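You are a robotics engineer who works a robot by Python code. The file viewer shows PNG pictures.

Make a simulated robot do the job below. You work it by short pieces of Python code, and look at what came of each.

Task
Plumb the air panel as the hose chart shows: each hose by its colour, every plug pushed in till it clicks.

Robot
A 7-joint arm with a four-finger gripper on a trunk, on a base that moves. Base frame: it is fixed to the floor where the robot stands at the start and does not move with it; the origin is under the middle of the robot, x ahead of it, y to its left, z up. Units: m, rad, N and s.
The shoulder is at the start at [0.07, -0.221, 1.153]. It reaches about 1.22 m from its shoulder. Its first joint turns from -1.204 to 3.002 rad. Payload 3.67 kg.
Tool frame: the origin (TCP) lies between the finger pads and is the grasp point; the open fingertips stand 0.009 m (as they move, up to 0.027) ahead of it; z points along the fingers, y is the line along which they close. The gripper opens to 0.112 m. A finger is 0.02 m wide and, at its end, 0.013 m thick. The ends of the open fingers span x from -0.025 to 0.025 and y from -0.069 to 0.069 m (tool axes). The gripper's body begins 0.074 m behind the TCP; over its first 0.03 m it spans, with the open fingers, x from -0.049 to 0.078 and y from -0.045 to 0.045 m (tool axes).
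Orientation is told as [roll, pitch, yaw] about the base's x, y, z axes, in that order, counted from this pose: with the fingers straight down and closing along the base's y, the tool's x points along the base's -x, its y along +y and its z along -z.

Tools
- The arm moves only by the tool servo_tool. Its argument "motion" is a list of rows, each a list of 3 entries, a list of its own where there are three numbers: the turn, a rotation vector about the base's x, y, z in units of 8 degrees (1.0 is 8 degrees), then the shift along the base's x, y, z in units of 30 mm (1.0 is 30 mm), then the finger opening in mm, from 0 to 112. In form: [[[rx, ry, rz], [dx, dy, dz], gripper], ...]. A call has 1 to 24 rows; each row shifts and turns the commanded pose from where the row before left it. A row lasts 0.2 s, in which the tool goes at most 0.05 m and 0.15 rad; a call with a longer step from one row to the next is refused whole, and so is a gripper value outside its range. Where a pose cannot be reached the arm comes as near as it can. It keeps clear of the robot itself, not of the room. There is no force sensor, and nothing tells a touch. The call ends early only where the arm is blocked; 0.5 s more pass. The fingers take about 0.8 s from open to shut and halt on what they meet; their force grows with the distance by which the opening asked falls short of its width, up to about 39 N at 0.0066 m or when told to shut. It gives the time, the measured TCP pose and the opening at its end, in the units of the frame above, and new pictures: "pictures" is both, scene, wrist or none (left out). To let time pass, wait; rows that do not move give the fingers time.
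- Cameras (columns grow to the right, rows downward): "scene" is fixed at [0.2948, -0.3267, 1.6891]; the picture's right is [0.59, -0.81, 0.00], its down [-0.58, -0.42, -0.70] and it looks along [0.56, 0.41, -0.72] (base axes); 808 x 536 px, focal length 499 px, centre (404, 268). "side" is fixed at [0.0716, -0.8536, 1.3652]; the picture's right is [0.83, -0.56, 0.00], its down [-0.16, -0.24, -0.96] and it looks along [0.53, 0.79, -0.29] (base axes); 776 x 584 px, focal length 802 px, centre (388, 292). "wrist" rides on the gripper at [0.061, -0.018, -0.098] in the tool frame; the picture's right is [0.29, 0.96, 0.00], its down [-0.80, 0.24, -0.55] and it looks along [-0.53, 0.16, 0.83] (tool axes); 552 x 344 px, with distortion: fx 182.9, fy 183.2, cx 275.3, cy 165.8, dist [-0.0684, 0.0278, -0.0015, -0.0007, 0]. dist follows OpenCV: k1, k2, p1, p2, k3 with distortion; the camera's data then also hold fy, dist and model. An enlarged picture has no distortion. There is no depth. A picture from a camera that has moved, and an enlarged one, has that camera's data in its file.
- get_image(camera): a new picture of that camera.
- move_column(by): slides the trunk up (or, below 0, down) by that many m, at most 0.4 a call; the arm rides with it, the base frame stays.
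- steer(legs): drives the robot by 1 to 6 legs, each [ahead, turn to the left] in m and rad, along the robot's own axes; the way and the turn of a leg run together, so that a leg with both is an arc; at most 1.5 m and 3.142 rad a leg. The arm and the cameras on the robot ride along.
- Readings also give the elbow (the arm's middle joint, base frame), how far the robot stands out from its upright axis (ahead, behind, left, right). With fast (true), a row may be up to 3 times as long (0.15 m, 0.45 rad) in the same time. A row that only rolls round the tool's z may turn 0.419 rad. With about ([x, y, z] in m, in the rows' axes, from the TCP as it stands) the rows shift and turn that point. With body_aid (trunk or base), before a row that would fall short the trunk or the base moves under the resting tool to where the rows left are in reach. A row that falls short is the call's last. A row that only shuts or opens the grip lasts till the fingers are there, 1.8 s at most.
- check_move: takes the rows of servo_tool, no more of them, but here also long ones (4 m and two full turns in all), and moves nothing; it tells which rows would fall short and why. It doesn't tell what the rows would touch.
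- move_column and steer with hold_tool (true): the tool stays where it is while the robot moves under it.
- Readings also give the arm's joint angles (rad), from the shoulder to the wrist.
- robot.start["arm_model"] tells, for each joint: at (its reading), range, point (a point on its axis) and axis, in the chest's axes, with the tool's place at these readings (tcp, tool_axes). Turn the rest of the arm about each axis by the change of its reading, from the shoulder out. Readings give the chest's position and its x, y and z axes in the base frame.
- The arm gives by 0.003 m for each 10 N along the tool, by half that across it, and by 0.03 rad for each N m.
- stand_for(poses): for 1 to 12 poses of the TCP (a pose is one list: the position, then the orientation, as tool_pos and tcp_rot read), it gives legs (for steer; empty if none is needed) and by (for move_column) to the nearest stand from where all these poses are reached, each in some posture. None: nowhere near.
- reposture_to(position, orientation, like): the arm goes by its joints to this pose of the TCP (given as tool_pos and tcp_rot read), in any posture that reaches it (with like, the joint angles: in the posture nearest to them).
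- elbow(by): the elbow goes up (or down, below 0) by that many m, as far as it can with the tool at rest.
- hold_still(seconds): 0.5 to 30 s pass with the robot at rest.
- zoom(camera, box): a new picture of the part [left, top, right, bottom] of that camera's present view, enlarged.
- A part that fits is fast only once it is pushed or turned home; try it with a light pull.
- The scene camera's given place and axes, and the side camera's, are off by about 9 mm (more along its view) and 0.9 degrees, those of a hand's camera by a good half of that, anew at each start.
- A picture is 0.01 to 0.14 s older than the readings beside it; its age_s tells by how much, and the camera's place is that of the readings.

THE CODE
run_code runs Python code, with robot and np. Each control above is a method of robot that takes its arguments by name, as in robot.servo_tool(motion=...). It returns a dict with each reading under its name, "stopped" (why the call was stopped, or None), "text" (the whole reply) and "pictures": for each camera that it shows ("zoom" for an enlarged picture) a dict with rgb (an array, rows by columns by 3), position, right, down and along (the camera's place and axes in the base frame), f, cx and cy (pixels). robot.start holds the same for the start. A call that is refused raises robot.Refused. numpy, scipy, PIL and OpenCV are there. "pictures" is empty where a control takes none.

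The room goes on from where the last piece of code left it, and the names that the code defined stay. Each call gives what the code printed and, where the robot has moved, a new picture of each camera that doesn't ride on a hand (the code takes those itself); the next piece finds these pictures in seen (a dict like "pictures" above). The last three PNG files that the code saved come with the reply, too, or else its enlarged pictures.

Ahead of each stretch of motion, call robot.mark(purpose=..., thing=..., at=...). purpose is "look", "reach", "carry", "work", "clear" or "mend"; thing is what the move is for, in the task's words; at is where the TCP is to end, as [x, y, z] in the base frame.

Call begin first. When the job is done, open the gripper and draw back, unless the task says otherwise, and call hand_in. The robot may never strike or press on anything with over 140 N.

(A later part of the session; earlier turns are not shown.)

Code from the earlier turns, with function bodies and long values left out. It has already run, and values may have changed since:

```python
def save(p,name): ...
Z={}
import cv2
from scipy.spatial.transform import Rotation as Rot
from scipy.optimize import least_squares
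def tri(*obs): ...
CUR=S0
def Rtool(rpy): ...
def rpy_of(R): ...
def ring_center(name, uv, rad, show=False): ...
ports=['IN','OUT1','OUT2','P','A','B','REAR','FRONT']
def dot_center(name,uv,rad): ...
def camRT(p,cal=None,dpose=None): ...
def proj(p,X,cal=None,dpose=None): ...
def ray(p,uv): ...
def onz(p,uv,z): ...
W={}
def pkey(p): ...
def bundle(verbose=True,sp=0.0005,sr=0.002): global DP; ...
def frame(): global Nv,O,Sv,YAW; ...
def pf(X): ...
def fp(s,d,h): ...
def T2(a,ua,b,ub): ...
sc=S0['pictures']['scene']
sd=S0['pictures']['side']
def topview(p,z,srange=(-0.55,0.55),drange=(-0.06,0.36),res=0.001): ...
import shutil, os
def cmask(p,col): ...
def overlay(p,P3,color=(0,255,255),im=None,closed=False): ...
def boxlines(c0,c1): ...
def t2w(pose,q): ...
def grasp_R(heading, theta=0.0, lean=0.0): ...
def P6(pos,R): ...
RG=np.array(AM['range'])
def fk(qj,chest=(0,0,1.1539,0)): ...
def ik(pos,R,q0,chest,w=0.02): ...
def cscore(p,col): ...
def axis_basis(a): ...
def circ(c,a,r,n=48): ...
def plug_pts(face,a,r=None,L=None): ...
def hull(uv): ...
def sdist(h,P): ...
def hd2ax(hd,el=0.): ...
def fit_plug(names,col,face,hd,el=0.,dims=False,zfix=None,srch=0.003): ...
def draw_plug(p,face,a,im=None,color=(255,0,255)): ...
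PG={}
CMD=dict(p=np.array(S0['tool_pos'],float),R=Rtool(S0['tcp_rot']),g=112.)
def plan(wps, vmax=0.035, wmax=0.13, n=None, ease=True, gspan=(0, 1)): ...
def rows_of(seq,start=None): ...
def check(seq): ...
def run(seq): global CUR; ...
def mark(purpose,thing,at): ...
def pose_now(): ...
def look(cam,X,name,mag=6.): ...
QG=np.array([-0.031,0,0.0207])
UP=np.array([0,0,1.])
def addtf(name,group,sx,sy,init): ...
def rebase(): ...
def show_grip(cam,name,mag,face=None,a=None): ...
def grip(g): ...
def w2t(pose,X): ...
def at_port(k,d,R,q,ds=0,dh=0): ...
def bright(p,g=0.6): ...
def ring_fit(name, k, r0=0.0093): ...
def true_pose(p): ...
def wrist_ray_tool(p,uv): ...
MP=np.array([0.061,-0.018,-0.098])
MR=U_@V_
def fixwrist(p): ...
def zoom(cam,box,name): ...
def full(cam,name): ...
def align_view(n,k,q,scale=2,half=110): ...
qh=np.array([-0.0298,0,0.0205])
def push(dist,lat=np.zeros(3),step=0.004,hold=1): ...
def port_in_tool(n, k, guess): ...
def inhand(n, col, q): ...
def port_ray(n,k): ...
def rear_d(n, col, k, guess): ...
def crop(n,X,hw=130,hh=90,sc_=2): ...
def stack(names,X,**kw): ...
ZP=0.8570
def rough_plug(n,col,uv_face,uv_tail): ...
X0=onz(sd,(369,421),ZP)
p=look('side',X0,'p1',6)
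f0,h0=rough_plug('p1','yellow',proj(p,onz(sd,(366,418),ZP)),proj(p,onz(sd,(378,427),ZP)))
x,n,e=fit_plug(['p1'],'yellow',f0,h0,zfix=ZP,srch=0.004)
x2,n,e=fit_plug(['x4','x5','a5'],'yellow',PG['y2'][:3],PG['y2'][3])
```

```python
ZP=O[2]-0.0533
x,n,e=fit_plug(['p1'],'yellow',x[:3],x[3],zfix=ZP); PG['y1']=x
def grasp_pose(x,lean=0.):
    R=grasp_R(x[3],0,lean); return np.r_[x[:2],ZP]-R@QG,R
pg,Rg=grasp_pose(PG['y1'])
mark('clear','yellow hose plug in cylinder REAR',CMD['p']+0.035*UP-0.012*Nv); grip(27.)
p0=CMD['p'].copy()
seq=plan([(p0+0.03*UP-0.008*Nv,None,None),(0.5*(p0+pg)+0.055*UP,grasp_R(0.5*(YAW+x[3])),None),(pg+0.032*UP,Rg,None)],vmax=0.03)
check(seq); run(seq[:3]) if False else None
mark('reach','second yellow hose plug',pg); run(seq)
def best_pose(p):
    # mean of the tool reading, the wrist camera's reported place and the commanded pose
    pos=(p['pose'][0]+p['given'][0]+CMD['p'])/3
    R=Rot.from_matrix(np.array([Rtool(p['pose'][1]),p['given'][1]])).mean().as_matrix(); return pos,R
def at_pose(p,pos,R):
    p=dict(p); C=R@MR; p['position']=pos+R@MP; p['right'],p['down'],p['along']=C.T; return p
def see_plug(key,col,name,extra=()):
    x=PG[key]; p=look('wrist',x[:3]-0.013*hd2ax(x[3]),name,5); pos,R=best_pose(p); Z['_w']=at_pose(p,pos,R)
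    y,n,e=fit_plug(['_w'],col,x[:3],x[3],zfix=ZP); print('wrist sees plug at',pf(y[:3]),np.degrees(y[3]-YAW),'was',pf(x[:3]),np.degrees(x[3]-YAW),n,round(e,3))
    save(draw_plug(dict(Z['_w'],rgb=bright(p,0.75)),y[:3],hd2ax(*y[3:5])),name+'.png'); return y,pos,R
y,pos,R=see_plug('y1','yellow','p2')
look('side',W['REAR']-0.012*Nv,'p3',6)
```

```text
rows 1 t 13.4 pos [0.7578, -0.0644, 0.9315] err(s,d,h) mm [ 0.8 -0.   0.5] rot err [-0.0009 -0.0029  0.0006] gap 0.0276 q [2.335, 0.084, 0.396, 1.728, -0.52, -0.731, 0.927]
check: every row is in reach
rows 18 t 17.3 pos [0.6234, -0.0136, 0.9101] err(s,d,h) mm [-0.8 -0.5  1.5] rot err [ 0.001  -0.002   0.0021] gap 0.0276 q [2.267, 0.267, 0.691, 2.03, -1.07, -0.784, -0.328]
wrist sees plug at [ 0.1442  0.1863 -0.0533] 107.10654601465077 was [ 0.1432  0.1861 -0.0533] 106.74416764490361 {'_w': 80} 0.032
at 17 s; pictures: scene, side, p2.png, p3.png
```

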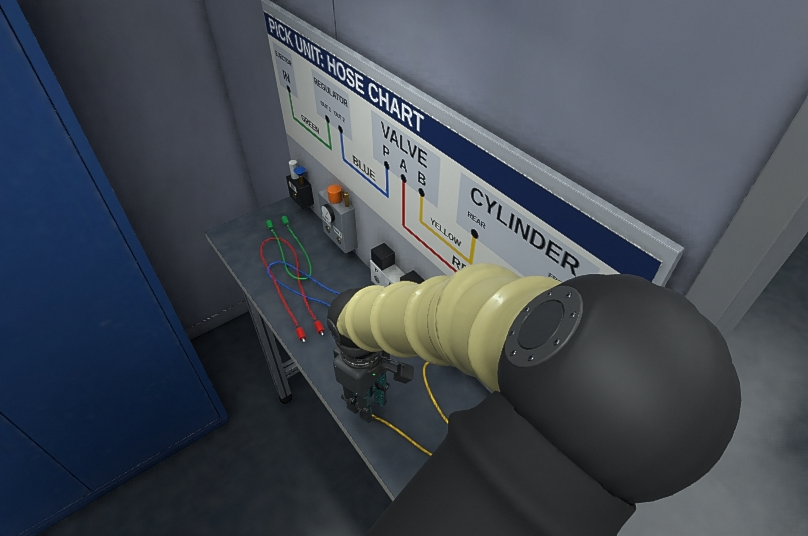

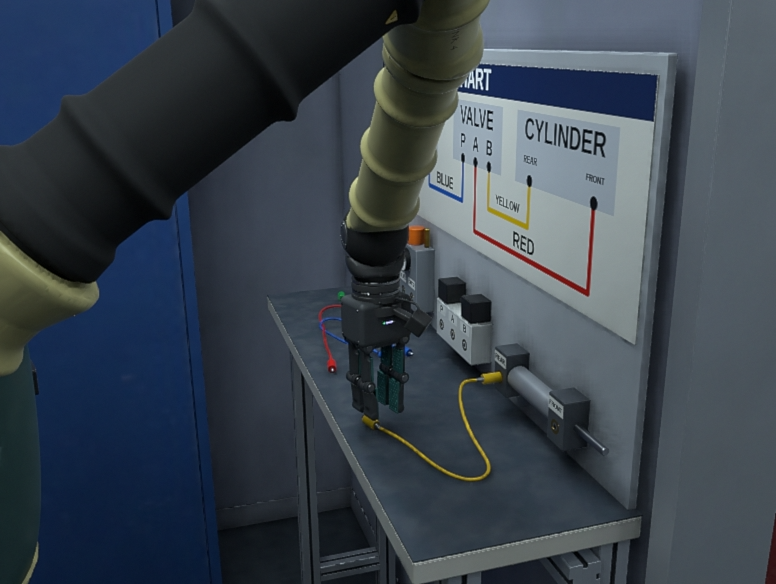

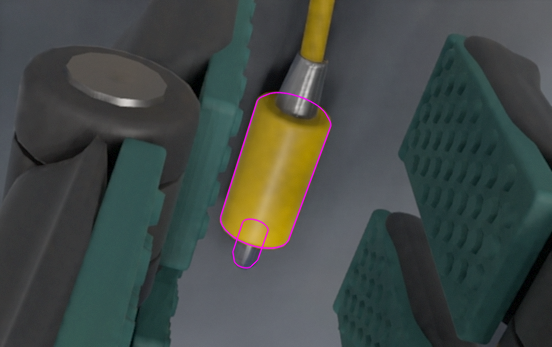

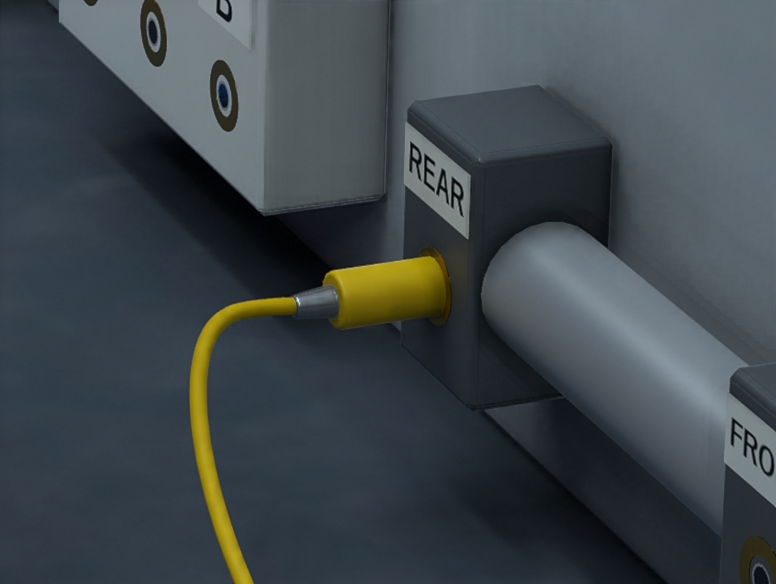

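```python
def descend_grasp(y,pos,R,col,name,lean=0.):
    global qh
    pg,Rg=grasp_pose(y,lean); CMD['p']=pos.copy(); CMD['R']=R.copy()
    run(plan([(pg+0.55*(pos-pg)@UP*UP,Rg,None),(pg,Rg,None)],vmax=0.014))
    grip(6.)
    p=look('wrist',t2w(pose_now(),[-0.02,0,0.02]),name,5); pos,R=best_pose(p); zq=((np.r_[pos[:2],ZP]-pos)@R)[2]
    q,yw,nn,e=inhand(name,col,np.array([-0.031,0,zq])); print('in hand',q,yw,nn,round(e,3)); qh=np.array([q[0],0,q[2]])
    save(draw_plug(dict(p,rgb=bright(p,0.75)),t2w(p['pose'],q),-Rtool(p['pose'][1])[:,0]),name+'.png')
descend_grasp(y,pos,R,'yellow','p4')
```

```text
rows 4 t 18.3 pos [0.6227, -0.0146, 0.8775] err(s,d,h) mm [-0.5 -0.2  0.9] rot err [ 0.001  -0.     -0.0082] gap 0.0276 q [2.229, 0.246, 0.663, 2.03, -1.114, -0.737, -0.293]
rows 1 t 19.1 pos [0.6218, -0.0163, 0.8763] err(s,d,h) mm [ 1.4  0.2 -0.3] rot err [0.     0.     0.0008] gap 0.0141 q [2.227, 0.246, 0.663, 2.028, -1.115, -0.738, -0.302]
in hand [-0.0324  0.0002  0.0206] 0.008969874627699274 40 0.051
at 19 s; pictures: scene, side, p4.png
```

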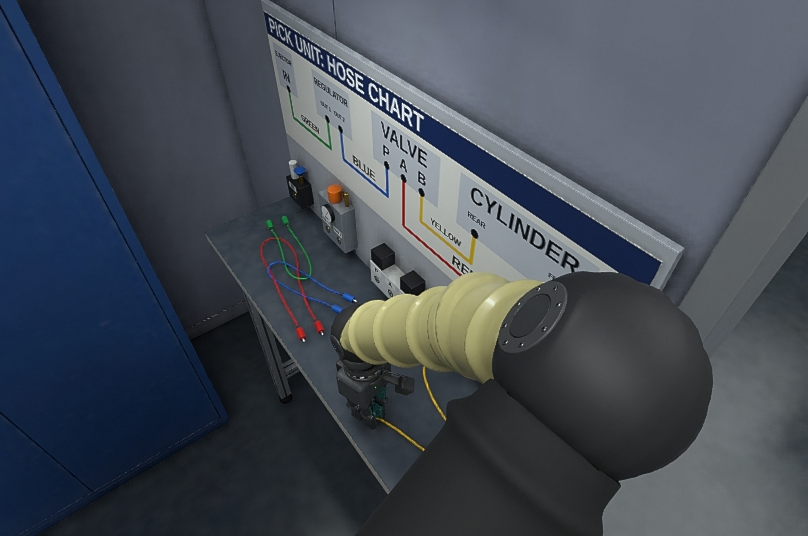

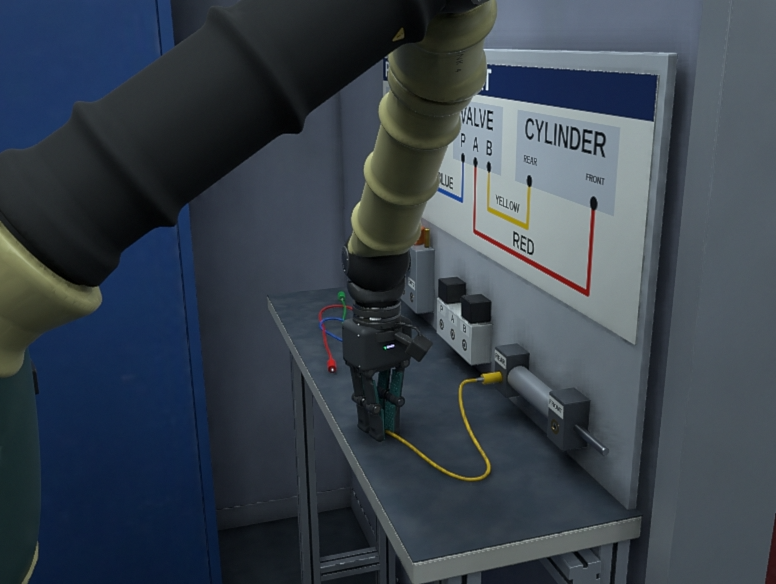

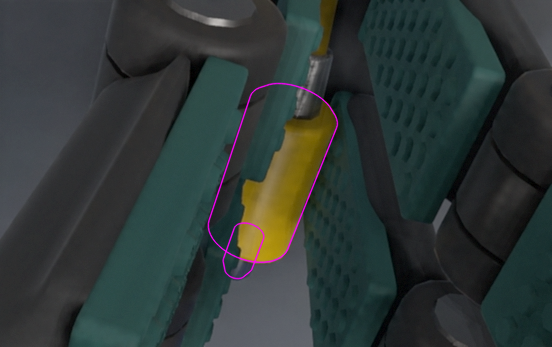

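```python
FREE=set(ports)-{'REAR'}
def locate(k,name,others=True):
    # tool pose from the port rings seen by the wrist camera, with the readings as a prior
    p=look('wrist',W[k]-0.008*Nv,name,5); pos,R=best_pose(p); pics=[(p,k)]
    pw=full('wrist','_f'); os.remove('_f.png')
    for j in sorted(FREE-{k}):
        if not others or np.linalg.norm(W[j]-W[k])>0.26: continue
        u,v=proj(pw,W[j]); qc=(W[j]-pw['position'])@pw['along']
        if qc>0.03 and 25<u<527 and 25<v<319:
            pj=look('wrist',W[j],'_j',5); os.remove('_j.png'); pics.append((pj,j))
    for it in range(2):
        ob=[]
        for pp,j in pics:
            Z['_w']=at_pose(pp,pos,R)
            try: uv,c,r,m=ring_fit('_w',j,0.0096)
            except Exception as ex: continue
            if m>=(30 if j==k else 85) and abs(r-0.0096)<0.00025 and np.linalg.norm(c)<0.003: ob.append((pp,j,uv,m))
        p0,R0_=best_pose(p)
        def f(y):
            Ry=Rot.from_rotvec(y[3:]).as_matrix()@R0_
            return np.concatenate([(proj(at_pose(pp,p0+y[:3],Ry),W[j])-uv)/1.0 for pp,j,uv,m in ob]+[y[:3]/0.0007,y[3:]/0.002])
        s=least_squares(f,np.zeros(6),x_scale=1e-3,loss='soft_l1',f_scale=2); pos=p0+s.x[:3]; R=Rot.from_rotvec(s.x[3:]).as_matrix()@R0_
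    DP[pkey(p)]=np.r_[pos-p['pose'][0],Rot.from_matrix(R@Rtool(p['pose'][1]).T).as_rotvec()]
    off=pf(pos+R@qh)-pf(W[k]); print('rings',[(j,m) for _,j,_,m in ob],'cost',round(s.cost,2),'shift',np.round(s.x*1000,1),'face offset s,d,h mm',np.round(off*1000,2))
    return pos,R,off
def pre_insert_view(k,name):
    pos,R,off=locate(k,name+'w'); look('side',W[k]-0.015*Nv+0.01*UP,name+'s',6); os.remove(name+'w.png')
    save(np.vstack([align_view(name+'s',k,qh),align_view(name+'w',k,qh)]),name+'al.png'); return pos,R,off
Ri=grasp_R(YAW); p0=CMD['p'].copy()
seq=plan([(p0+0.028*UP,grasp_R(y[3]-0.12),None),(at_port('B',0.045,Ri,qh,ds=0.004,dh=0.002),grasp_R(YAW+0.08),None),(at_port('B',0.014,Ri,qh),Ri,None)],vmax=0.025)
check(seq); mark('carry','yellow hose plug to valve B',at_port('B',0,Ri,qh)); run(seq)
pos,R,off=pre_insert_view('B','B1')
```

```text
check: every row is in reach
rows 17 t 23.1 pos [0.7821, 0.0643, 0.9297] err(s,d,h) mm [ 1.1  1.3 -0.2] rot err [-0.0021 -0.0035  0.0011] gap 0.0141 q [2.258, -0.077, 0.492, 1.546, -0.464, -0.812, 1.011]
rings [('B', 54), ('OUT2', 120)] cost 0.43 shift [ 0.4  0.2 -0.2  0.1 -0.  -1.1] face offset s,d,h mm [ 0.45 14.44 -0.61]
at 23 s; pictures: scene, side, B1s.png, B1al.png
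```

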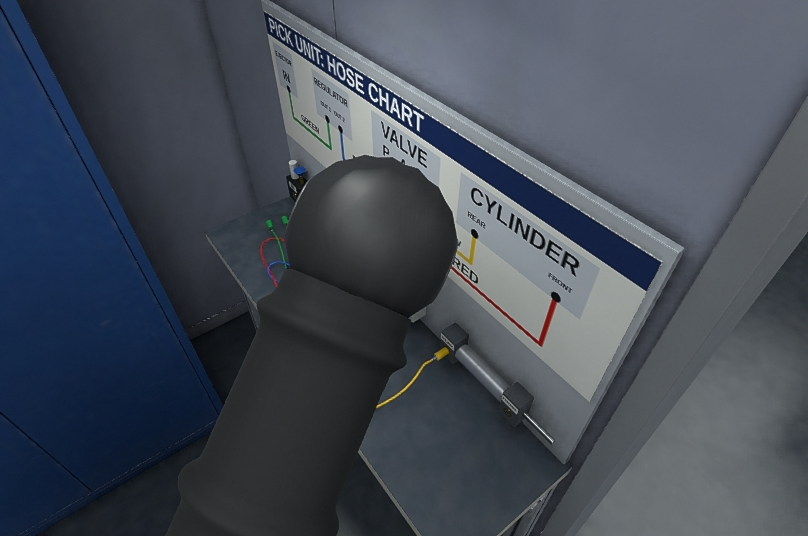

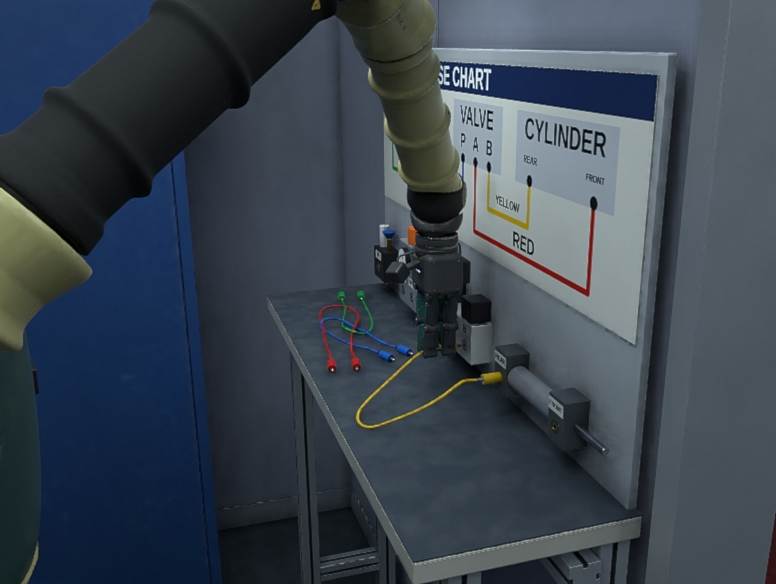

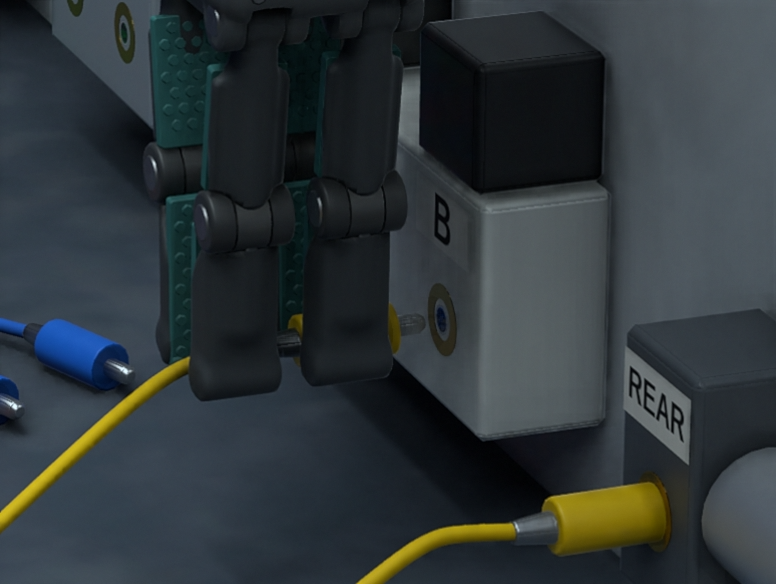

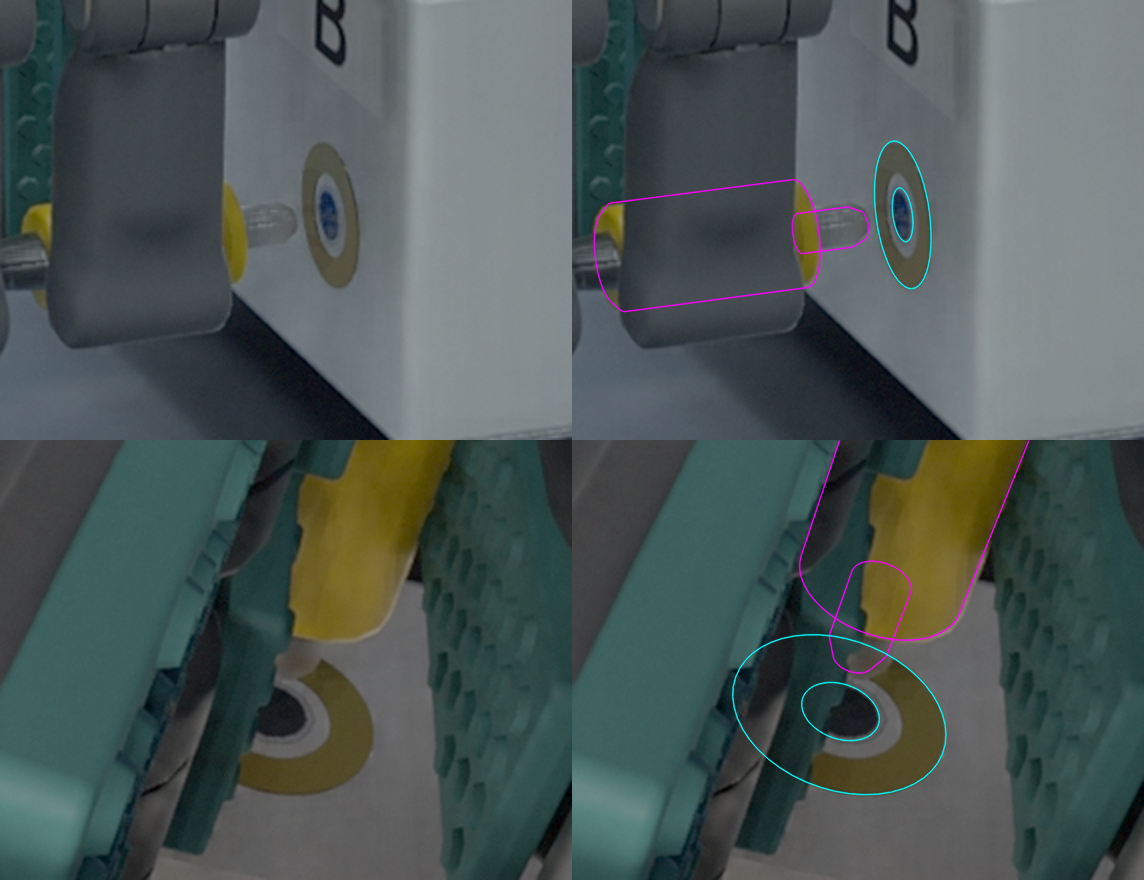

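```python
def press(k,off,dh=None,over=0.0055,name='x'):
    lat=-off[0]*Sv-(off[2] if dh is None else dh)*UP
    p0=CMD['p'].copy(); D=off[1]+over
    ds=[0.003]+list(np.linspace(0.003,D,int(np.ceil((D-0.003)/0.004))+1)[1:]); ds.append(D)
    run([(p0+lat+Nv*d,CMD['R'],CMD['g']) for d in ds])
    seatview(k,name)
def seatview(k,name,prev=None):
    look('side',W[k]-0.015*Nv+0.01*UP,name+'s',6); look('wrist',W[k]-0.008*Nv,name+'w',5); os.remove(name+'s.png'); os.remove(name+'w.png')
    def ov(n):
        p=Z[n]; sc_=3; c=proj(p,W[k]-0.014*Nv); hw,hh=100,60
        im=crop(n,W[k]-0.014*Nv,hw,hh,sc_); pp=dict(p); pp.update(rgb=im,f=p['f']*sc_,cx=(p['cx']-c[0]+hw)*sc_+.5,cy=(p['cy']-c[1]+hh)*sc_+.5)
        return np.hstack([im,draw_plug(pp,W[k],Nv)])
    rows=[ov(n+'s') for n in ([prev] if prev else [])+[name]]
    wv=np.hstack([crop(n+'w',W[k]-0.004*Nv,100,60,3) for n in [prev or name,name]])
    save(np.vstack(rows+[wv]),name+'.png')
mark('work','yellow hose plug into valve B',CMD['p']+off[1]*Nv)
press('B',off,dh=-0.0001,name='B2')
```

```text
rows 7 t 24.7 pos [0.7967, 0.061, 0.9293] err(s,d,h) mm [ 0.4  6.3 -0.7] rot err [0.0001 0.0104 0.0002] gap 0.0141 q [2.234, -0.07, 0.49, 1.499, -0.457, -0.846, 0.981]
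at 25 s; pictures: scene, side, B2.png
```

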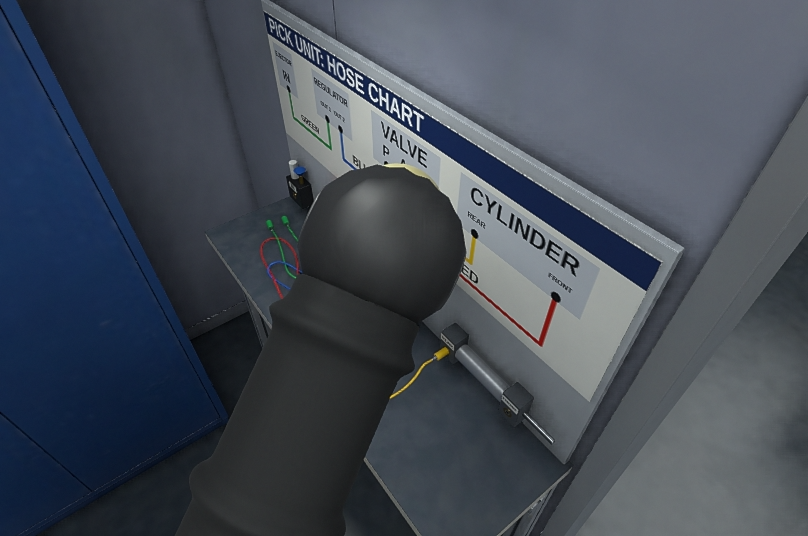

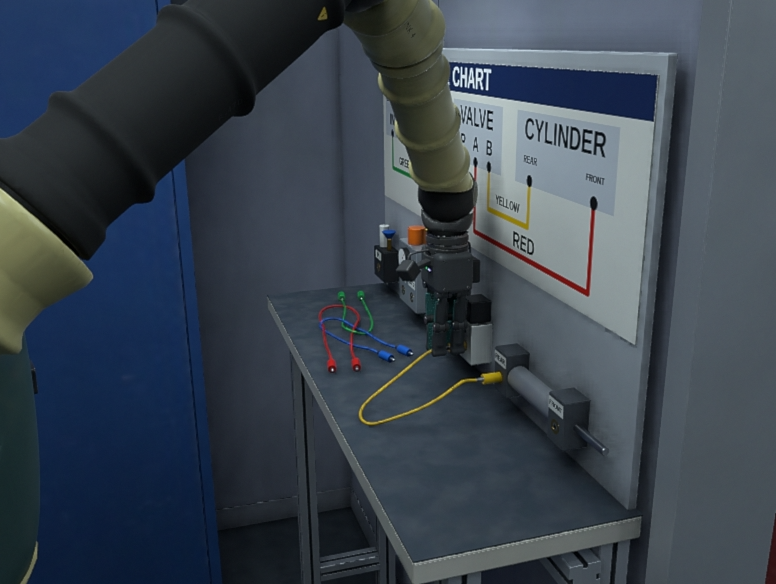

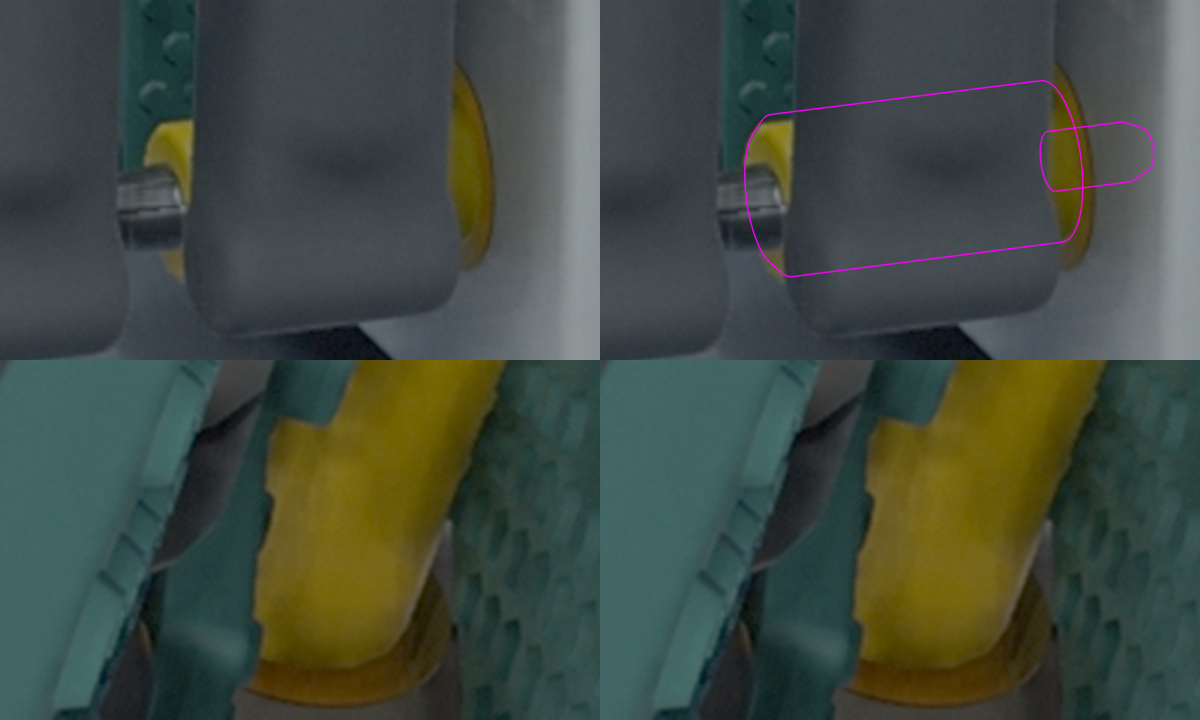

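```python
def tug(k,name,prev,back=0.0078):
    push(-back,step=0.004); seatview(k,name,prev)
tug('B','B3','B2')
```

```text
rows 3 t 25.4 pos [0.7963, 0.0609, 0.9289] err(s,d,h) mm [ 0.6 -1.2 -1.1] rot err [-0.0003 -0.001   0.0031] gap 0.0141 q [2.244, -0.073, 0.487, 1.513, -0.461, -0.827, 0.988]
at 25 s; pictures: scene, side, B3.png
```

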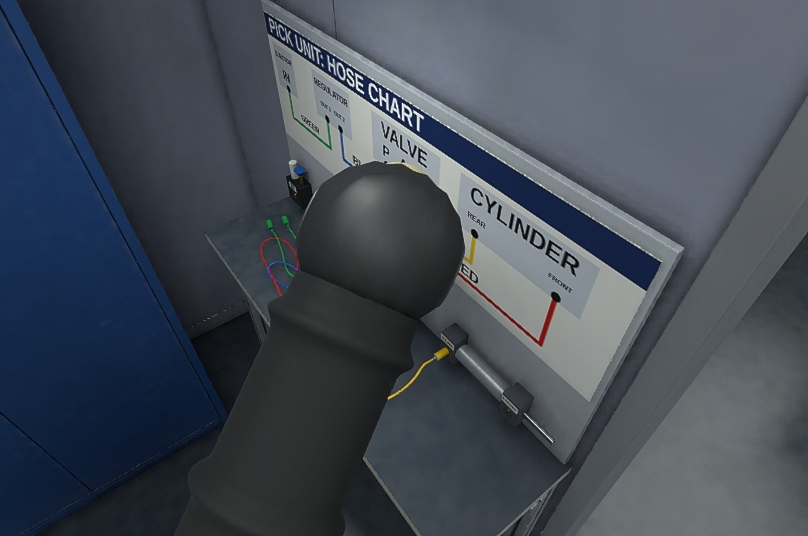

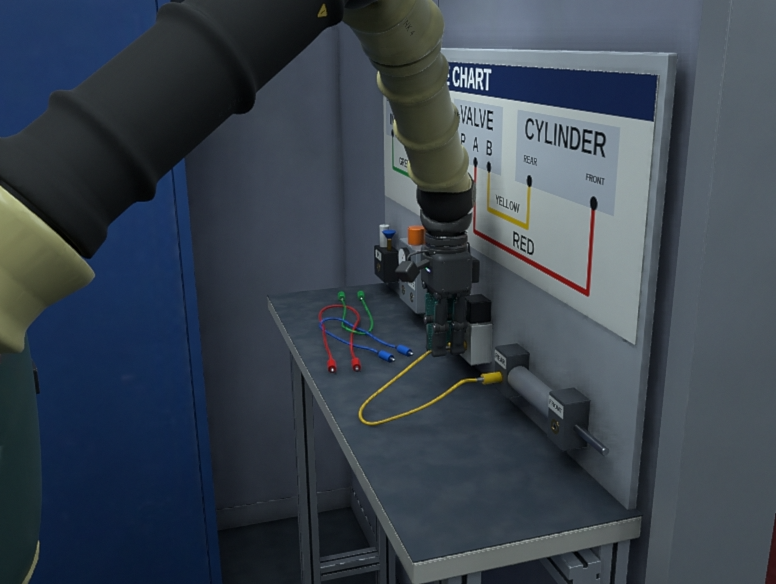

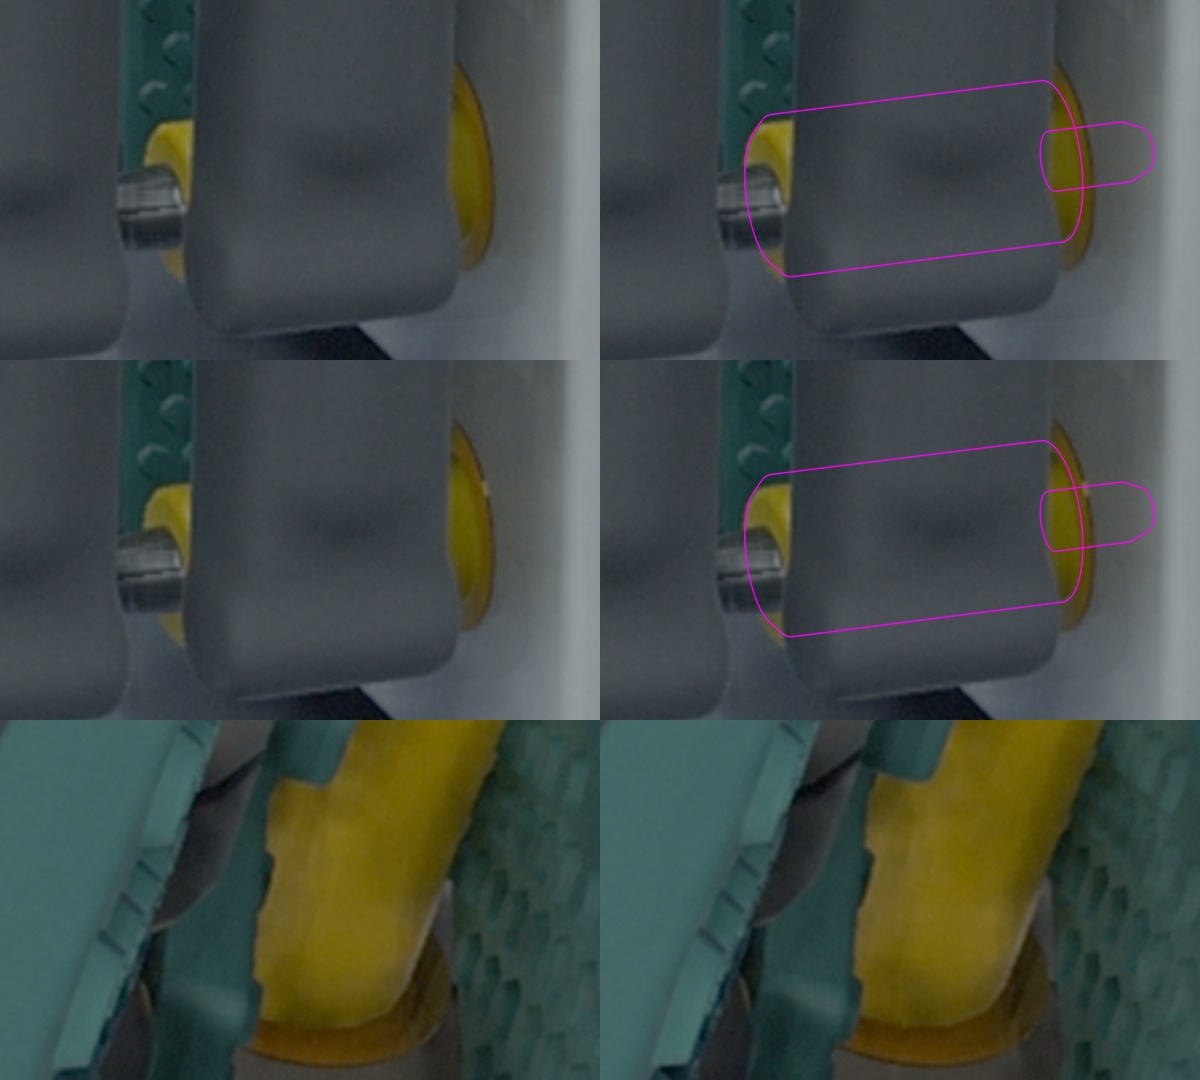

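```python
FREE.discard('B')
print(CUR['text'])
def pose_port(k,ln=0): R=grasp_R(YAW,0,np.radians(ln)); return W[k]-R@QG,R
def pose_tab(s,d,hd,h=-0.0326): R=grasp_R(YAW+np.radians(hd)); return fp(s,d,h),R
tour=[('g1pick',pose_tab(-0.40,0.087,82)),('IN',pose_port('IN')),('g2pick',pose_tab(-0.39,0.06,82)),('OUT1',pose_port('OUT1',-35)),('mid',pose_tab(-0.28,0.135,0)),('lift',pose_tab(-0.36,0.16,0,0.25)),
 ('b1pick',pose_tab(-0.15,0.08,-70)),('OUT2',pose_port('OUT2',35)),('P',pose_port('P')),('r2pick',pose_tab(-0.07,0.145,-98)),('A',pose_port('A')),('r1pick',pose_tab(-0.08,0.185,-98)),('FRONT',pose_port('FRONT'))]
def segdist(a,b,c,d):
    t=np.linspace(0,1,25)[:,None]; return np.linalg.norm((a+t*(b-a))[:,None]-(c+t*(d-c))[None],axis=2).min()
def ik2(pos,R,q0,ch):
    mid=RG.mean(1); half=(RG[:,1]-RG[:,0])/2
    def f(x):
        p,Rr,_=fk(x,ch); m=np.maximum(0,0.35-(half-np.abs(x-mid)))
        return np.r_[(p-pos)*30,Rot.from_matrix(Rr@R.T).as_rotvec()*10,0.02*(x-q0),0.3*m]
    s=least_squares(f,np.clip(q0,RG[:,0]+.031,RG[:,1]-.031),bounds=(RG[:,0]+.03,RG[:,1]-.03)); return s.x,np.linalg.norm(s.fun[:6]),(half-np.abs(s.x-mid))
for ch in [(0.15,0.375,1.154,0),(0.153,0.129,1.154,0.7),(0.12,0.22,1.154,0.5),(0.17,0.25,1.154,0.3),(0.14,0.22,1.154,1.0),(0.10,0.16,1.154,1.0)]:
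    print(ch,'base d',round(pf(np.array([ch[0],ch[1],0]))[1],3)); q0=np.array(CUR['joint angles']); out=[]
    for nm,(pp,R) in tour:
        x,e,mg=ik2(pp,R,q0,ch); q0=x; J=fk(x,ch)[2]
        oc=min(segdist(sc['position'],pp,J[1],J[3]),segdist(sc['position'],pp,J[3],J[5]))
        out.append('%s e%.2f j%d m%.2f oc%.2f'%(nm,e,mg.argmin()+1,mg.min(),oc))
    print('   ',' | '.join(out))
```

```text
t: 25.4
tool_pos: [0.7963, 0.0609, 0.9289]
tcp_rot: [0.0, -0.001, -0.294]
finger_gap: 0.0141
joint angles: [2.244, -0.073, 0.487, 1.513, -0.461, -0.827, 0.988]
elbow: [0.4953, -0.1643, 1.4512]
joints allow a turn about the tool's z of: [1.396, -4.363]
trunk travel left (down, up): [-0.601, 0.239]
robot x, y, heading: [-0.0022, 0.0021, 0.002]
stands out: [0.866, 0.28, 0.3, 0.3]
chest position: [0.0006, 0.0002, 1.1548]
chest axes: [[1.0, -0.0004, -0.0008], [0.0004, 1.0, 0.0001], [0.0008, -0.0001, 1.0]]
(0.15, 0.375, 1.154, 0) base d 0.743
    g1pick e0.00 j2 m0.38 oc0.11 | IN e0.00 j2 m0.34 oc0.12 | g2pick e0.00 j2 m0.49 oc0.07 | OUT1 e0.00 j2 m0.35 oc0.17 | mid e0.00 j2 m0.58 oc0.09 | lift e0.00 j1 m0.56 oc0.05 | b1pick e0.00 j2 m0.48 oc0.16 | OUT2 e0.00 j4 m0.54 oc0.06 | P e0.00 j4 m0.53 oc0.09 | r2pick e0.00 j4 m0.29 oc0.14 | A e0.00 j1 m0.47 oc0.15 | r1pick e0.00 j4 m0.22 oc0.14 | FRONT e0.00 j1 m0.31 oc0.11
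(0.153, 0.129, 1.154, 0.7) base d 0.668
    g1pick e0.00 j2 m0.72 oc0.02 | IN e0.00 j2 m0.54 oc0.07 | g2pick e0.00 j2 m0.73 oc0.03 | OUT1 e0.00 j2 m0.41 oc0.14 | mid e0.00 j2 m0.48 oc0.09 | lift e0.00 j1 m0.34 oc0.03 | b1pick e0.00 j4 m0.34 oc0.13 | OUT2 e0.00 j4 m0.30 oc0.01 | P e0.00 j2 m0.17 oc0.15 | r2pick e0.00 j4 m0.11 oc0.13 | A e0.00 j4 m0.21 oc0.15 | r1pick e0.00 j4 m0.07 oc0.13 | FRONT e0.00 j4 m0.10 oc0.11
(0.12, 0.22, 1.154, 0.5) base d 0.726
    g1pick e0.00 j2 m0.65 oc0.05 | IN e0.00 j2 m0.48 oc0.12 | g2pick e0.00 j2 m0.67 oc0.06 | OUT1 e0.00 j2 m0.35 oc0.20 | mid e0.00 j2 m0.47 oc0.14 | lift e0.00 j1 m0.34 oc0.06 | b1pick e0.00 j4 m0.42 oc0.16 | OUT2 e0.00 j4 m0.40 oc0.02 | P e0.00 j1 m0.33 oc0.15 | r2pick e0.00 j4 m0.19 oc0.14 | A e0.00 j1 m0.32 oc0.15 | r1pick e0.00 j4 m0.13 oc0.14 | FRONT e0.00 j4 m0.29 oc0.11
(0.17, 0.25, 1.154, 0.3) base d 0.687
    g1pick e0.00 j2 m0.48 oc0.05 | IN e0.00 j2 m0.35 oc0.10 | g2pick e0.00 j2 m0.52 oc0.05 | OUT1 e0.00 j2 m0.35 oc0.15 | mid e0.00 j2 m0.45 oc0.10 | lift e0.00 j1 m0.36 oc0.05 | b1pick e0.00 j2 m0.38 oc0.16 | OUT2 e0.00 j4 m0.37 oc0.02 | P e0.00 j4 m0.35 oc0.12 | r2pick e0.00 j4 m0.16 oc0.14 | A e0.00 j4 m0.30 oc0.15 | r1pick e0.00 j4 m0.10 oc0.14 | FRONT e0.00 j4 m0.26 oc0.11
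(0.14, 0.22, 1.154, 1.0) base d 0.707
    g1pick e0.00 j1 m0.45 oc0.10 | IN e0.00 j1 m0.44 oc0.15 | g2pick e0.00 j1 m0.44 oc0.11 | OUT1 e0.00 j1 m0.55 oc0.22 | mid e0.00 j4 m0.27 oc0.16 | lift e0.00 j1 m0.14 oc0.19 | b1pick e0.00 j4 m0.18 oc0.16 | OUT2 e0.00 j4 m0.20 oc0.08 | P e0.00 j4 m0.18 oc0.15 | r2pick e0.65 j4 m0.03 oc0.16 | A e0.00 j4 m0.16 oc0.15 | r1pick e1.42 j4 m0.03 oc0.17 | FRONT e0.00 j4 m0.30 oc0.11
(0.1, 0.16, 1.154, 1.0) base d 0.728
    g1pick e0.00 j1 m0.56 oc0.07 | IN e0.00 j1 m0.54 oc0.13 | g2pick e0.00 j1 m0.55 oc0.08 | OUT1 e0.00 j1 m0.62 oc0.21 | mid e0.00 j4 m0.42 oc0.15 | lift e0.00 j1 m0.22 oc0.19 | b1pick e0.00 j4 m0.31 oc0.16 | OUT2 e0.00 j4 m0.30 oc0.08 | P e0.00 j4 m0.28 oc0.15 | r2pick e0.00 j4 m0.08 oc0.14 | A e0.00 j4 m0.24 oc0.15 | r1pick e0.06 j4 m0.03 oc0.14 | FRONT e0.00 j4 m0.27 oc0.11
at 25 s; pictures: none, as the robot has not moved
```

```python
def boxpts(c0,c1,st=0.004):
    g=[np.linspace(a,b,max(2,int(np.ceil((b-a)/st))+1)) for a,b in zip(c0,c1)]; P=np.stack(np.meshgrid(*g,indexing='ij'),-1).reshape(-1,3)
    return P[((P==np.array(c0))|(P==np.array(c1))).any(1)]
def hand_pts(gap):
    H={'body':boxpts([-0.029,-0.041,-0.138],[0.029,0.041,-0.078]),'back':boxpts([-0.049,-0.018,-0.122],[-0.029,0.018,-0.083]),
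       'cam':boxpts([0.043,-0.04,-0.122],[0.082,0.003,-0.085])}
    u=np.random.RandomState(0).randn(600,3); u/=np.linalg.norm(u,axis=1)[:,None]; H['wrist']=u*0.047+[0,0,-0.222]
    a=np.linspace(0,2*np.pi,30); H['flange']=np.concatenate([np.stack([r*np.cos(a),r*np.sin(a),z+0*a],1) for z,r in [(-0.145,.033),(-0.16,.033),(-0.175,.036),(-0.19,.04)]])
    yk=gap/2+0.0128; zk=-0.075+np.sqrt(0.0529**2-(yk-0.028)**2); F=[];K=[]
    for sy in (1,-1):
        for x0,x1 in ((-0.025,-0.005),(0.005,0.025)):
            P=boxpts([x0,gap/2,zk],[x1,gap/2+0.013,zk+0.0445],0.003); T=np.array([[x,gap/2+0.0065+0.0065*np.cos(t),zk+0.0423+0.0065*np.sin(t)] for x in np.linspace(x0,x1,6) for t in np.linspace(0,np.pi,9)])
            T=np.r_[T,[[x,gap/2+0.001,zk+0.0488] for x in (x0,x1)]]
            F.append(np.r_[P,T]*[1,sy,1])
            for yy,zz in [(yk,zk),(0.028,-0.075),((yk+0.028)/2,(zk-0.075)/2)]:
                K.append(np.array([[x,yy+0.0085*np.cos(t),zz+0.0085*np.sin(t)] for x in np.linspace(x0-0.0015,x1+0.0015,5) for t in np.linspace(0,2*np.pi,12)])*[1,sy,1])
    H['finger']=np.concatenate(F); H['knuckle']=np.concatenate(K); return H
def sbox(P,c0,c1):
    c=(np.array(c0)+c1)/2; h=(np.array(c1)-c0)/2; q=np.abs(P-c)-h; return np.linalg.norm(np.maximum(q,0),axis=1)+np.minimum(q.max(1),0)
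def scyl(P,c,ax,r,l0,l1):
    o=[i for i in range(3) if i!=ax]; dr=np.linalg.norm(P[:,o]-np.array(c),axis=1)-r; dl=np.maximum(l0-P[:,ax],P[:,ax]-l1)
    return np.hypot(np.maximum(dr,0),np.maximum(dl,0))+np.minimum(np.maximum(dr,dl),0)
def scene_sdf(P,skip=()):
    D={'table':sbox(P,[-0.496,-0.045,-0.08],[0.462,0.226,-0.0603]),'panel':sbox(P,[-0.49,-0.05,-0.06],[0.452,-0.033,0.442]),
       'ejector':sbox(P,[-0.457,-0.035,-0.025],[-0.385,0,0.04]),'cup':scyl(P,(-0.4034,-0.0178),2,0.0135,0.04,0.082),'sil':scyl(P,(-0.4356,-0.0177),2,0.009,0.04,0.087),
       'reg':sbox(P,[-0.279,-0.035,-0.025],[-0.180,0,0.095]),'gauge':scyl(P,(-0.2303,0.067),1,0.021,0,0.011),'knob':scyl(P,(-0.2297,-0.0174),2,0.015,0.09,0.127),'brass':scyl(P,(-0.196,-0.0258),2,0.005,0.09,0.131),
       'valve':sbox(P,[-0.076,-0.035,-0.025],[0.076,0,0.076]),'cyl':sbox(P,[0.16,-0.035,-0.025],[0.361,0,0.039]),'cabinet':sbox(P,[-1.2,0.37,-0.9],[-0.52,1.5,1.2])}
    for k in set(ports)-FREE-set(skip): D['plug'+k]=scyl(P,(pf(W[k])[0],0),1,0.007,0,0.037)
    return D
def clearance(pos,R,gap,skip=(),top=4):
    out=[]
    for n,P in hand_pts(gap).items():
        for m,d in scene_sdf(pf(pos+P@R.T),skip).items(): out.append((round(float(d.min())*1000,1),n,m))
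    return sorted(out)[:top]
def path_clear(seq,skip=()):
    res=[(clearance(p,R,max(g,14),skip,1)[0],i) for i,(p,R,g) in enumerate(seq)]; print('least clearance',sorted(res)[:3])
for k,f0 in [('g2',fp(-0.420,0.042,-0.0533)),('g1',fp(-0.428,0.082,-0.0533))]:
    look('side',f0+0.013*Sv,'q1',6); look('scene',f0+0.013*Sv,'q2',6)
    x,n,e=fit_plug(['s4','c4','c1','x2'] if k=='g1' else ['s4','c4','c1','w1'],'green',f0,YAW+np.radians(82)); print(k,pf(x[:3]),np.degrees(x[3]-YAW),x[4],n,e); PG[k]=x
for ln in [0,-4,-7]:
    pg,Rg=grasp_pose(PG['g2'],np.radians(ln)); print(ln,clearance(pg,Rg,27))
for k,ln in [('OUT1',-25),('OUT1',-32),('OUT1',-38),('OUT2',32),('OUT2',38),('IN',0),('A',0)]:
    pp,R=pose_port(k,ln); print(k,ln,clearance(pp,R,14),clearance(pp,R,24,top=2))
ch=(0.129,0.047,1.154,0.7); q0=np.array(CUR['joint angles'])
for nm,(pp,R) in tour:
    x,e,mg=ik2(pp,R,q0,ch); q0=x; print(nm,np.round(x,2),round(e,3),mg.argmin()+1,round(mg.min(),2))
os.remove('q1.png'); os.remove('q2.png')
```

```text
g2 [-0.4134  0.0426 -0.0491] 77.55928154389008 0.018069559361156458 {'s4': 50, 'c4': 79, 'c1': 79, 'w1': 74} 0.1235002450685117
g1 [-0.4223  0.0821 -0.0491] 78.58541890426208 0.017946364945179184 {'s4': 48, 'c4': 78, 'c1': 79, 'x2': 78} 0.14488977622624724
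code43:10: RuntimeWarning: invalid value encountered in sqrt
  yk=gap/2+0.0128; zk=-0.075+np.sqrt(0.0529**2-(yk-0.028)**2); F=[];K=[]
Traceback (most recent call last):
  File "code43", line 42, in <module>
    pg,Rg=grasp_pose(PG['g2'],np.radians(ln)); print(ln,clearance(pg,Rg,27))
                                                        ~~~~~~~~~^^^^^^^^^^
  File "code43", line 33, in clearance
    for n,P in hand_pts(gap).items():
               ~~~~~~~~^^^^^
  File "code43", line 13, in hand_pts
    P=boxpts([x0,gap/2,zk],[x1,gap/2+0.013,zk+0.0445],0.003); T=np.array([[x,gap/2+0.0065+0.0065*np.cos(t),zk+0.0423+0.0065*np.sin(t)] for x in np.linspace(x0,x1,6) for t in np.linspace(0,np.pi,9)])
  File "code43", line 3, in boxpts
    g=[np.linspace(a,b,max(2,int(np.ceil((b-a)/st))+1)) for a,b in zip(c0,c1)]; P=np.stack(np.meshgrid(*g,indexing='ij'),-1).reshape(-1,3)
                             ~~~^^^^^^^^^^^^^^^^^^^
ValueError: cannot convert float NaN to integer
at 25 s; pictures: q1.png, q2.png
```

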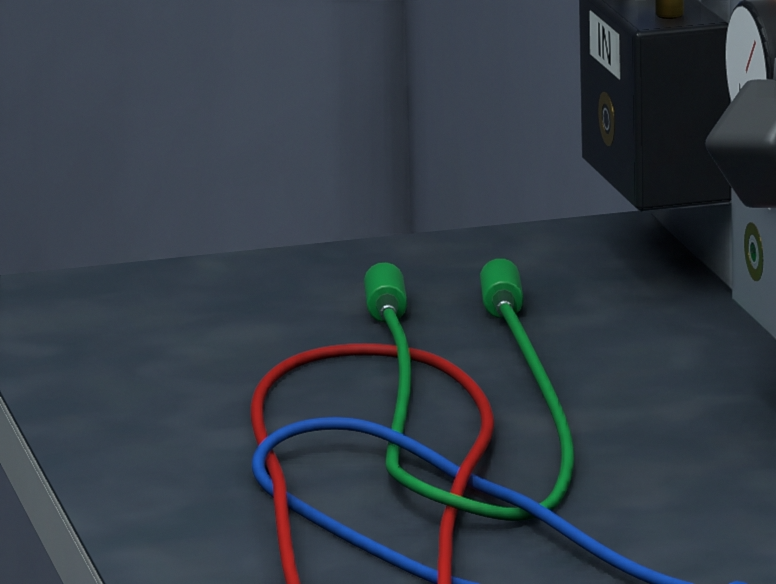

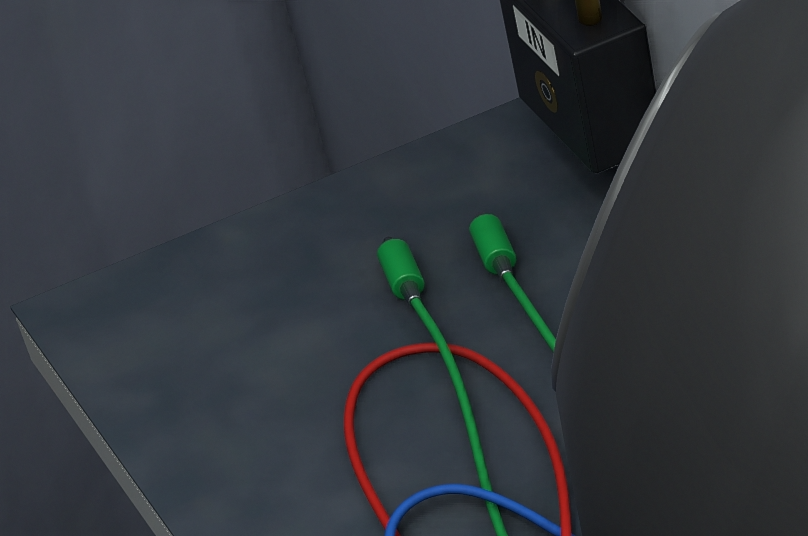

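```python
_hp=hand_pts; _HC={}
def hand_pts(g):
    g=int(round(g))
    if g not in _HC: _HC[g]=_hp(g/1000)
    return _HC[g]
def cscore(p,col):
    im=cv2.GaussianBlur(p['rgb'].astype(np.float32),(0,0),0.8); r,g,b=im[...,0],im[...,1],im[...,2]
    s={'yellow':(r+g)/2-b,'red':r-(g+b)/2,'green':g-(r+b)/2,'blue':b-(r+g)/2-0.15*g}[col]
    return s if col=='yellow' else 200*s/(im.max(2)+45)
for k,f0 in [('g2',fp(-0.420,0.042,-0.0533)),('g1',fp(-0.428,0.082,-0.0533))]:
    nm=['q1','q2','x2' if k=='g1' else 'w1']
    x,n,e=fit_plug(nm,'green',f0,YAW+np.radians(80)); print(k,'free',pf(x[:3]),np.degrees(x[3]-YAW),x[4],n,e)
    x,n,e=fit_plug(nm,'green',f0,YAW+np.radians(80),zfix=ZP); print(k,pf(x[:3]),np.degrees(x[3]-YAW),x[4],n,e); PG[k]=x
for n in ['q1','q2']:
    im=None
    for k in ['g1','g2']: im=draw_plug(Z[n],PG[k][:3],hd2ax(*PG[k][3:5]),im)
    save(im,n+'o.png')
for ln in [0,-4,-7]:
    pg,Rg=grasp_pose(PG['g2'],np.radians(ln)); print(ln,clearance(pg,Rg,27))
for k,ln in [('OUT1',-25),('OUT1',-32),('OUT1',-38),('OUT2',32),('OUT2',38),('IN',0),('A',0)]:
    pp,R=pose_port(k,ln); print(k,ln,clearance(pp,R,14),clearance(pp,R,24,top=2))
ch=(0.129,0.047,1.154,0.7); q0=np.array(CUR['joint angles'])
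for nm,(pp,R) in tour:
    x,e,mg=ik2(pp,R,q0,ch); q0=x; print(nm,np.round(x,2),round(e,3),mg.argmin()+1,round(mg.min(),2))
```

```text
g2 free [-0.4143  0.0425 -0.0488] 78.38687732056118 0.08935802724067848 {'q1': 58, 'q2': 81, 'w1': 81} 0.25448792356643674
g2 [-0.4159  0.0415 -0.0514] 77.24963870833955 0.00013984359535980639 {'q1': 83, 'q2': 82, 'w1': 81} 0.32761882117936714
g1 free [-0.4231  0.0819 -0.0491] 79.18034849410289 0.06237694748012569 {'q1': 58, 'q2': 82, 'x2': 81} 0.17497224204782502
g1 [-0.4248  0.0811 -0.0515] 78.52378656720848 -2.8934415479967235e-05 {'q1': 83, 'q2': 81, 'x2': 82} 0.3805869458169891
0 [(1.0, 'finger', 'table'), (5.7, 'body', 'ejector'), (6.3, 'body', 'cup'), (7.3, 'knuckle', 'ejector')]
-4 [(-0.4, 'finger', 'table'), (11.6, 'knuckle', 'ejector'), (11.9, 'body', 'ejector'), (13.3, 'body', 'cup')]
-7 [(-1.4, 'finger', 'table'), (13.9, 'knuckle', 'ejector'), (17.0, 'body', 'ejector'), (18.6, 'body', 'cup')]
OUT1 -25 [(2.9, 'knuckle', 'gauge'), (3.7, 'body', 'reg'), (4.6, 'knuckle', 'reg'), (6.1, 'finger', 'reg')] [(-1.7, 'knuckle', 'gauge'), (3.7, 'body', 'reg')]
OUT1 -32 [(4.6, 'knuckle', 'reg'), (6.1, 'finger', 'reg'), (6.2, 'body', 'reg'), (7.7, 'knuckle', 'gauge')] [(2.7, 'knuckle', 'gauge'), (4.6, 'knuckle', 'reg')]
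OUT1 -38 [(4.6, 'knuckle', 'reg'), (6.1, 'finger', 'reg'), (9.7, 'body', 'reg'), (12.5, 'knuckle', 'gauge')] [(4.6, 'knuckle', 'reg'), (6.1, 'finger', 'reg')]
OUT2 32 [(4.5, 'knuckle', 'reg'), (5.1, 'body', 'reg'), (6.0, 'finger', 'reg'), (7.3, 'knuckle', 'gauge')] [(2.3, 'knuckle', 'gauge'), (4.5, 'knuckle', 'reg')]
OUT2 38 [(4.5, 'knuckle', 'reg'), (6.0, 'finger', 'reg'), (8.5, 'body', 'reg'), (12.1, 'knuckle', 'gauge')] [(4.5, 'knuckle', 'reg'), (6.0, 'finger', 'reg')]
IN 0 [(4.5, 'knuckle', 'ejector'), (6.0, 'finger', 'ejector'), (8.9, 'knuckle', 'cup'), (10.3, 'finger', 'cup')] [(4.5, 'knuckle', 'ejector'), (6.0, 'finger', 'ejector')]
A 0 [(4.5, 'knuckle', 'valve'), (6.0, 'finger', 'valve'), (15.0, 'back', 'panel'), (17.2, 'wrist', 'panel')] [(4.5, 'knuckle', 'valve'), (6.0, 'finger', 'valve')]
g1pick [ 2.09  0.23  0.5   1.42 -0.72 -0.89  0.15] 0.0 2 0.63
IN [ 2.16  0.08  0.24  1.27 -0.31 -0.93  1.25] 0.0 2 0.48
g2pick [ 2.09  0.25  0.47  1.41 -0.71 -0.89  0.1 ] 0.0 2 0.65
OUT1 [ 2.16 -0.01  0.07  1.35 -0.34 -1.37  1.22] 0.0 2 0.39
mid [ 2.33  0.05  0.17  1.81 -0.3  -0.56  1.34] 0.0 2 0.45
lift [ 2.58  0.03  0.3   1.53 -0.21 -1.08  1.33] 0.0 1 0.39
b1pick [ 2.42 -0.02 -0.12  2.01  0.24 -0.42  1.93] 0.0 2 0.38
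OUT2 [ 2.51  0.55  0.07  2.09 -0.54  0.01  1.16] 0.0 4 0.43
P [ 2.61  0.34 -0.1   2.12 -0.52 -0.5   1.2 ] 0.0 1 0.36
r2pick [ 2.51 -0.04 -0.11  2.26  0.39 -0.27  2.26] 0.001 4 0.25
A [ 2.64  0.25 -0.24  2.19 -0.25 -0.41  0.89] 0.0 4 0.32
r1pick [ 2.52 -0.07 -0.04  2.29  0.32 -0.24  2.4 ] 0.001 4 0.22
FRONT [ 2.65  0.24 -1.06  2.44  0.92 -0.4  -0.92] 0.003 4 0.07
at 25 s; pictures: q1o.png, q2o.png
```

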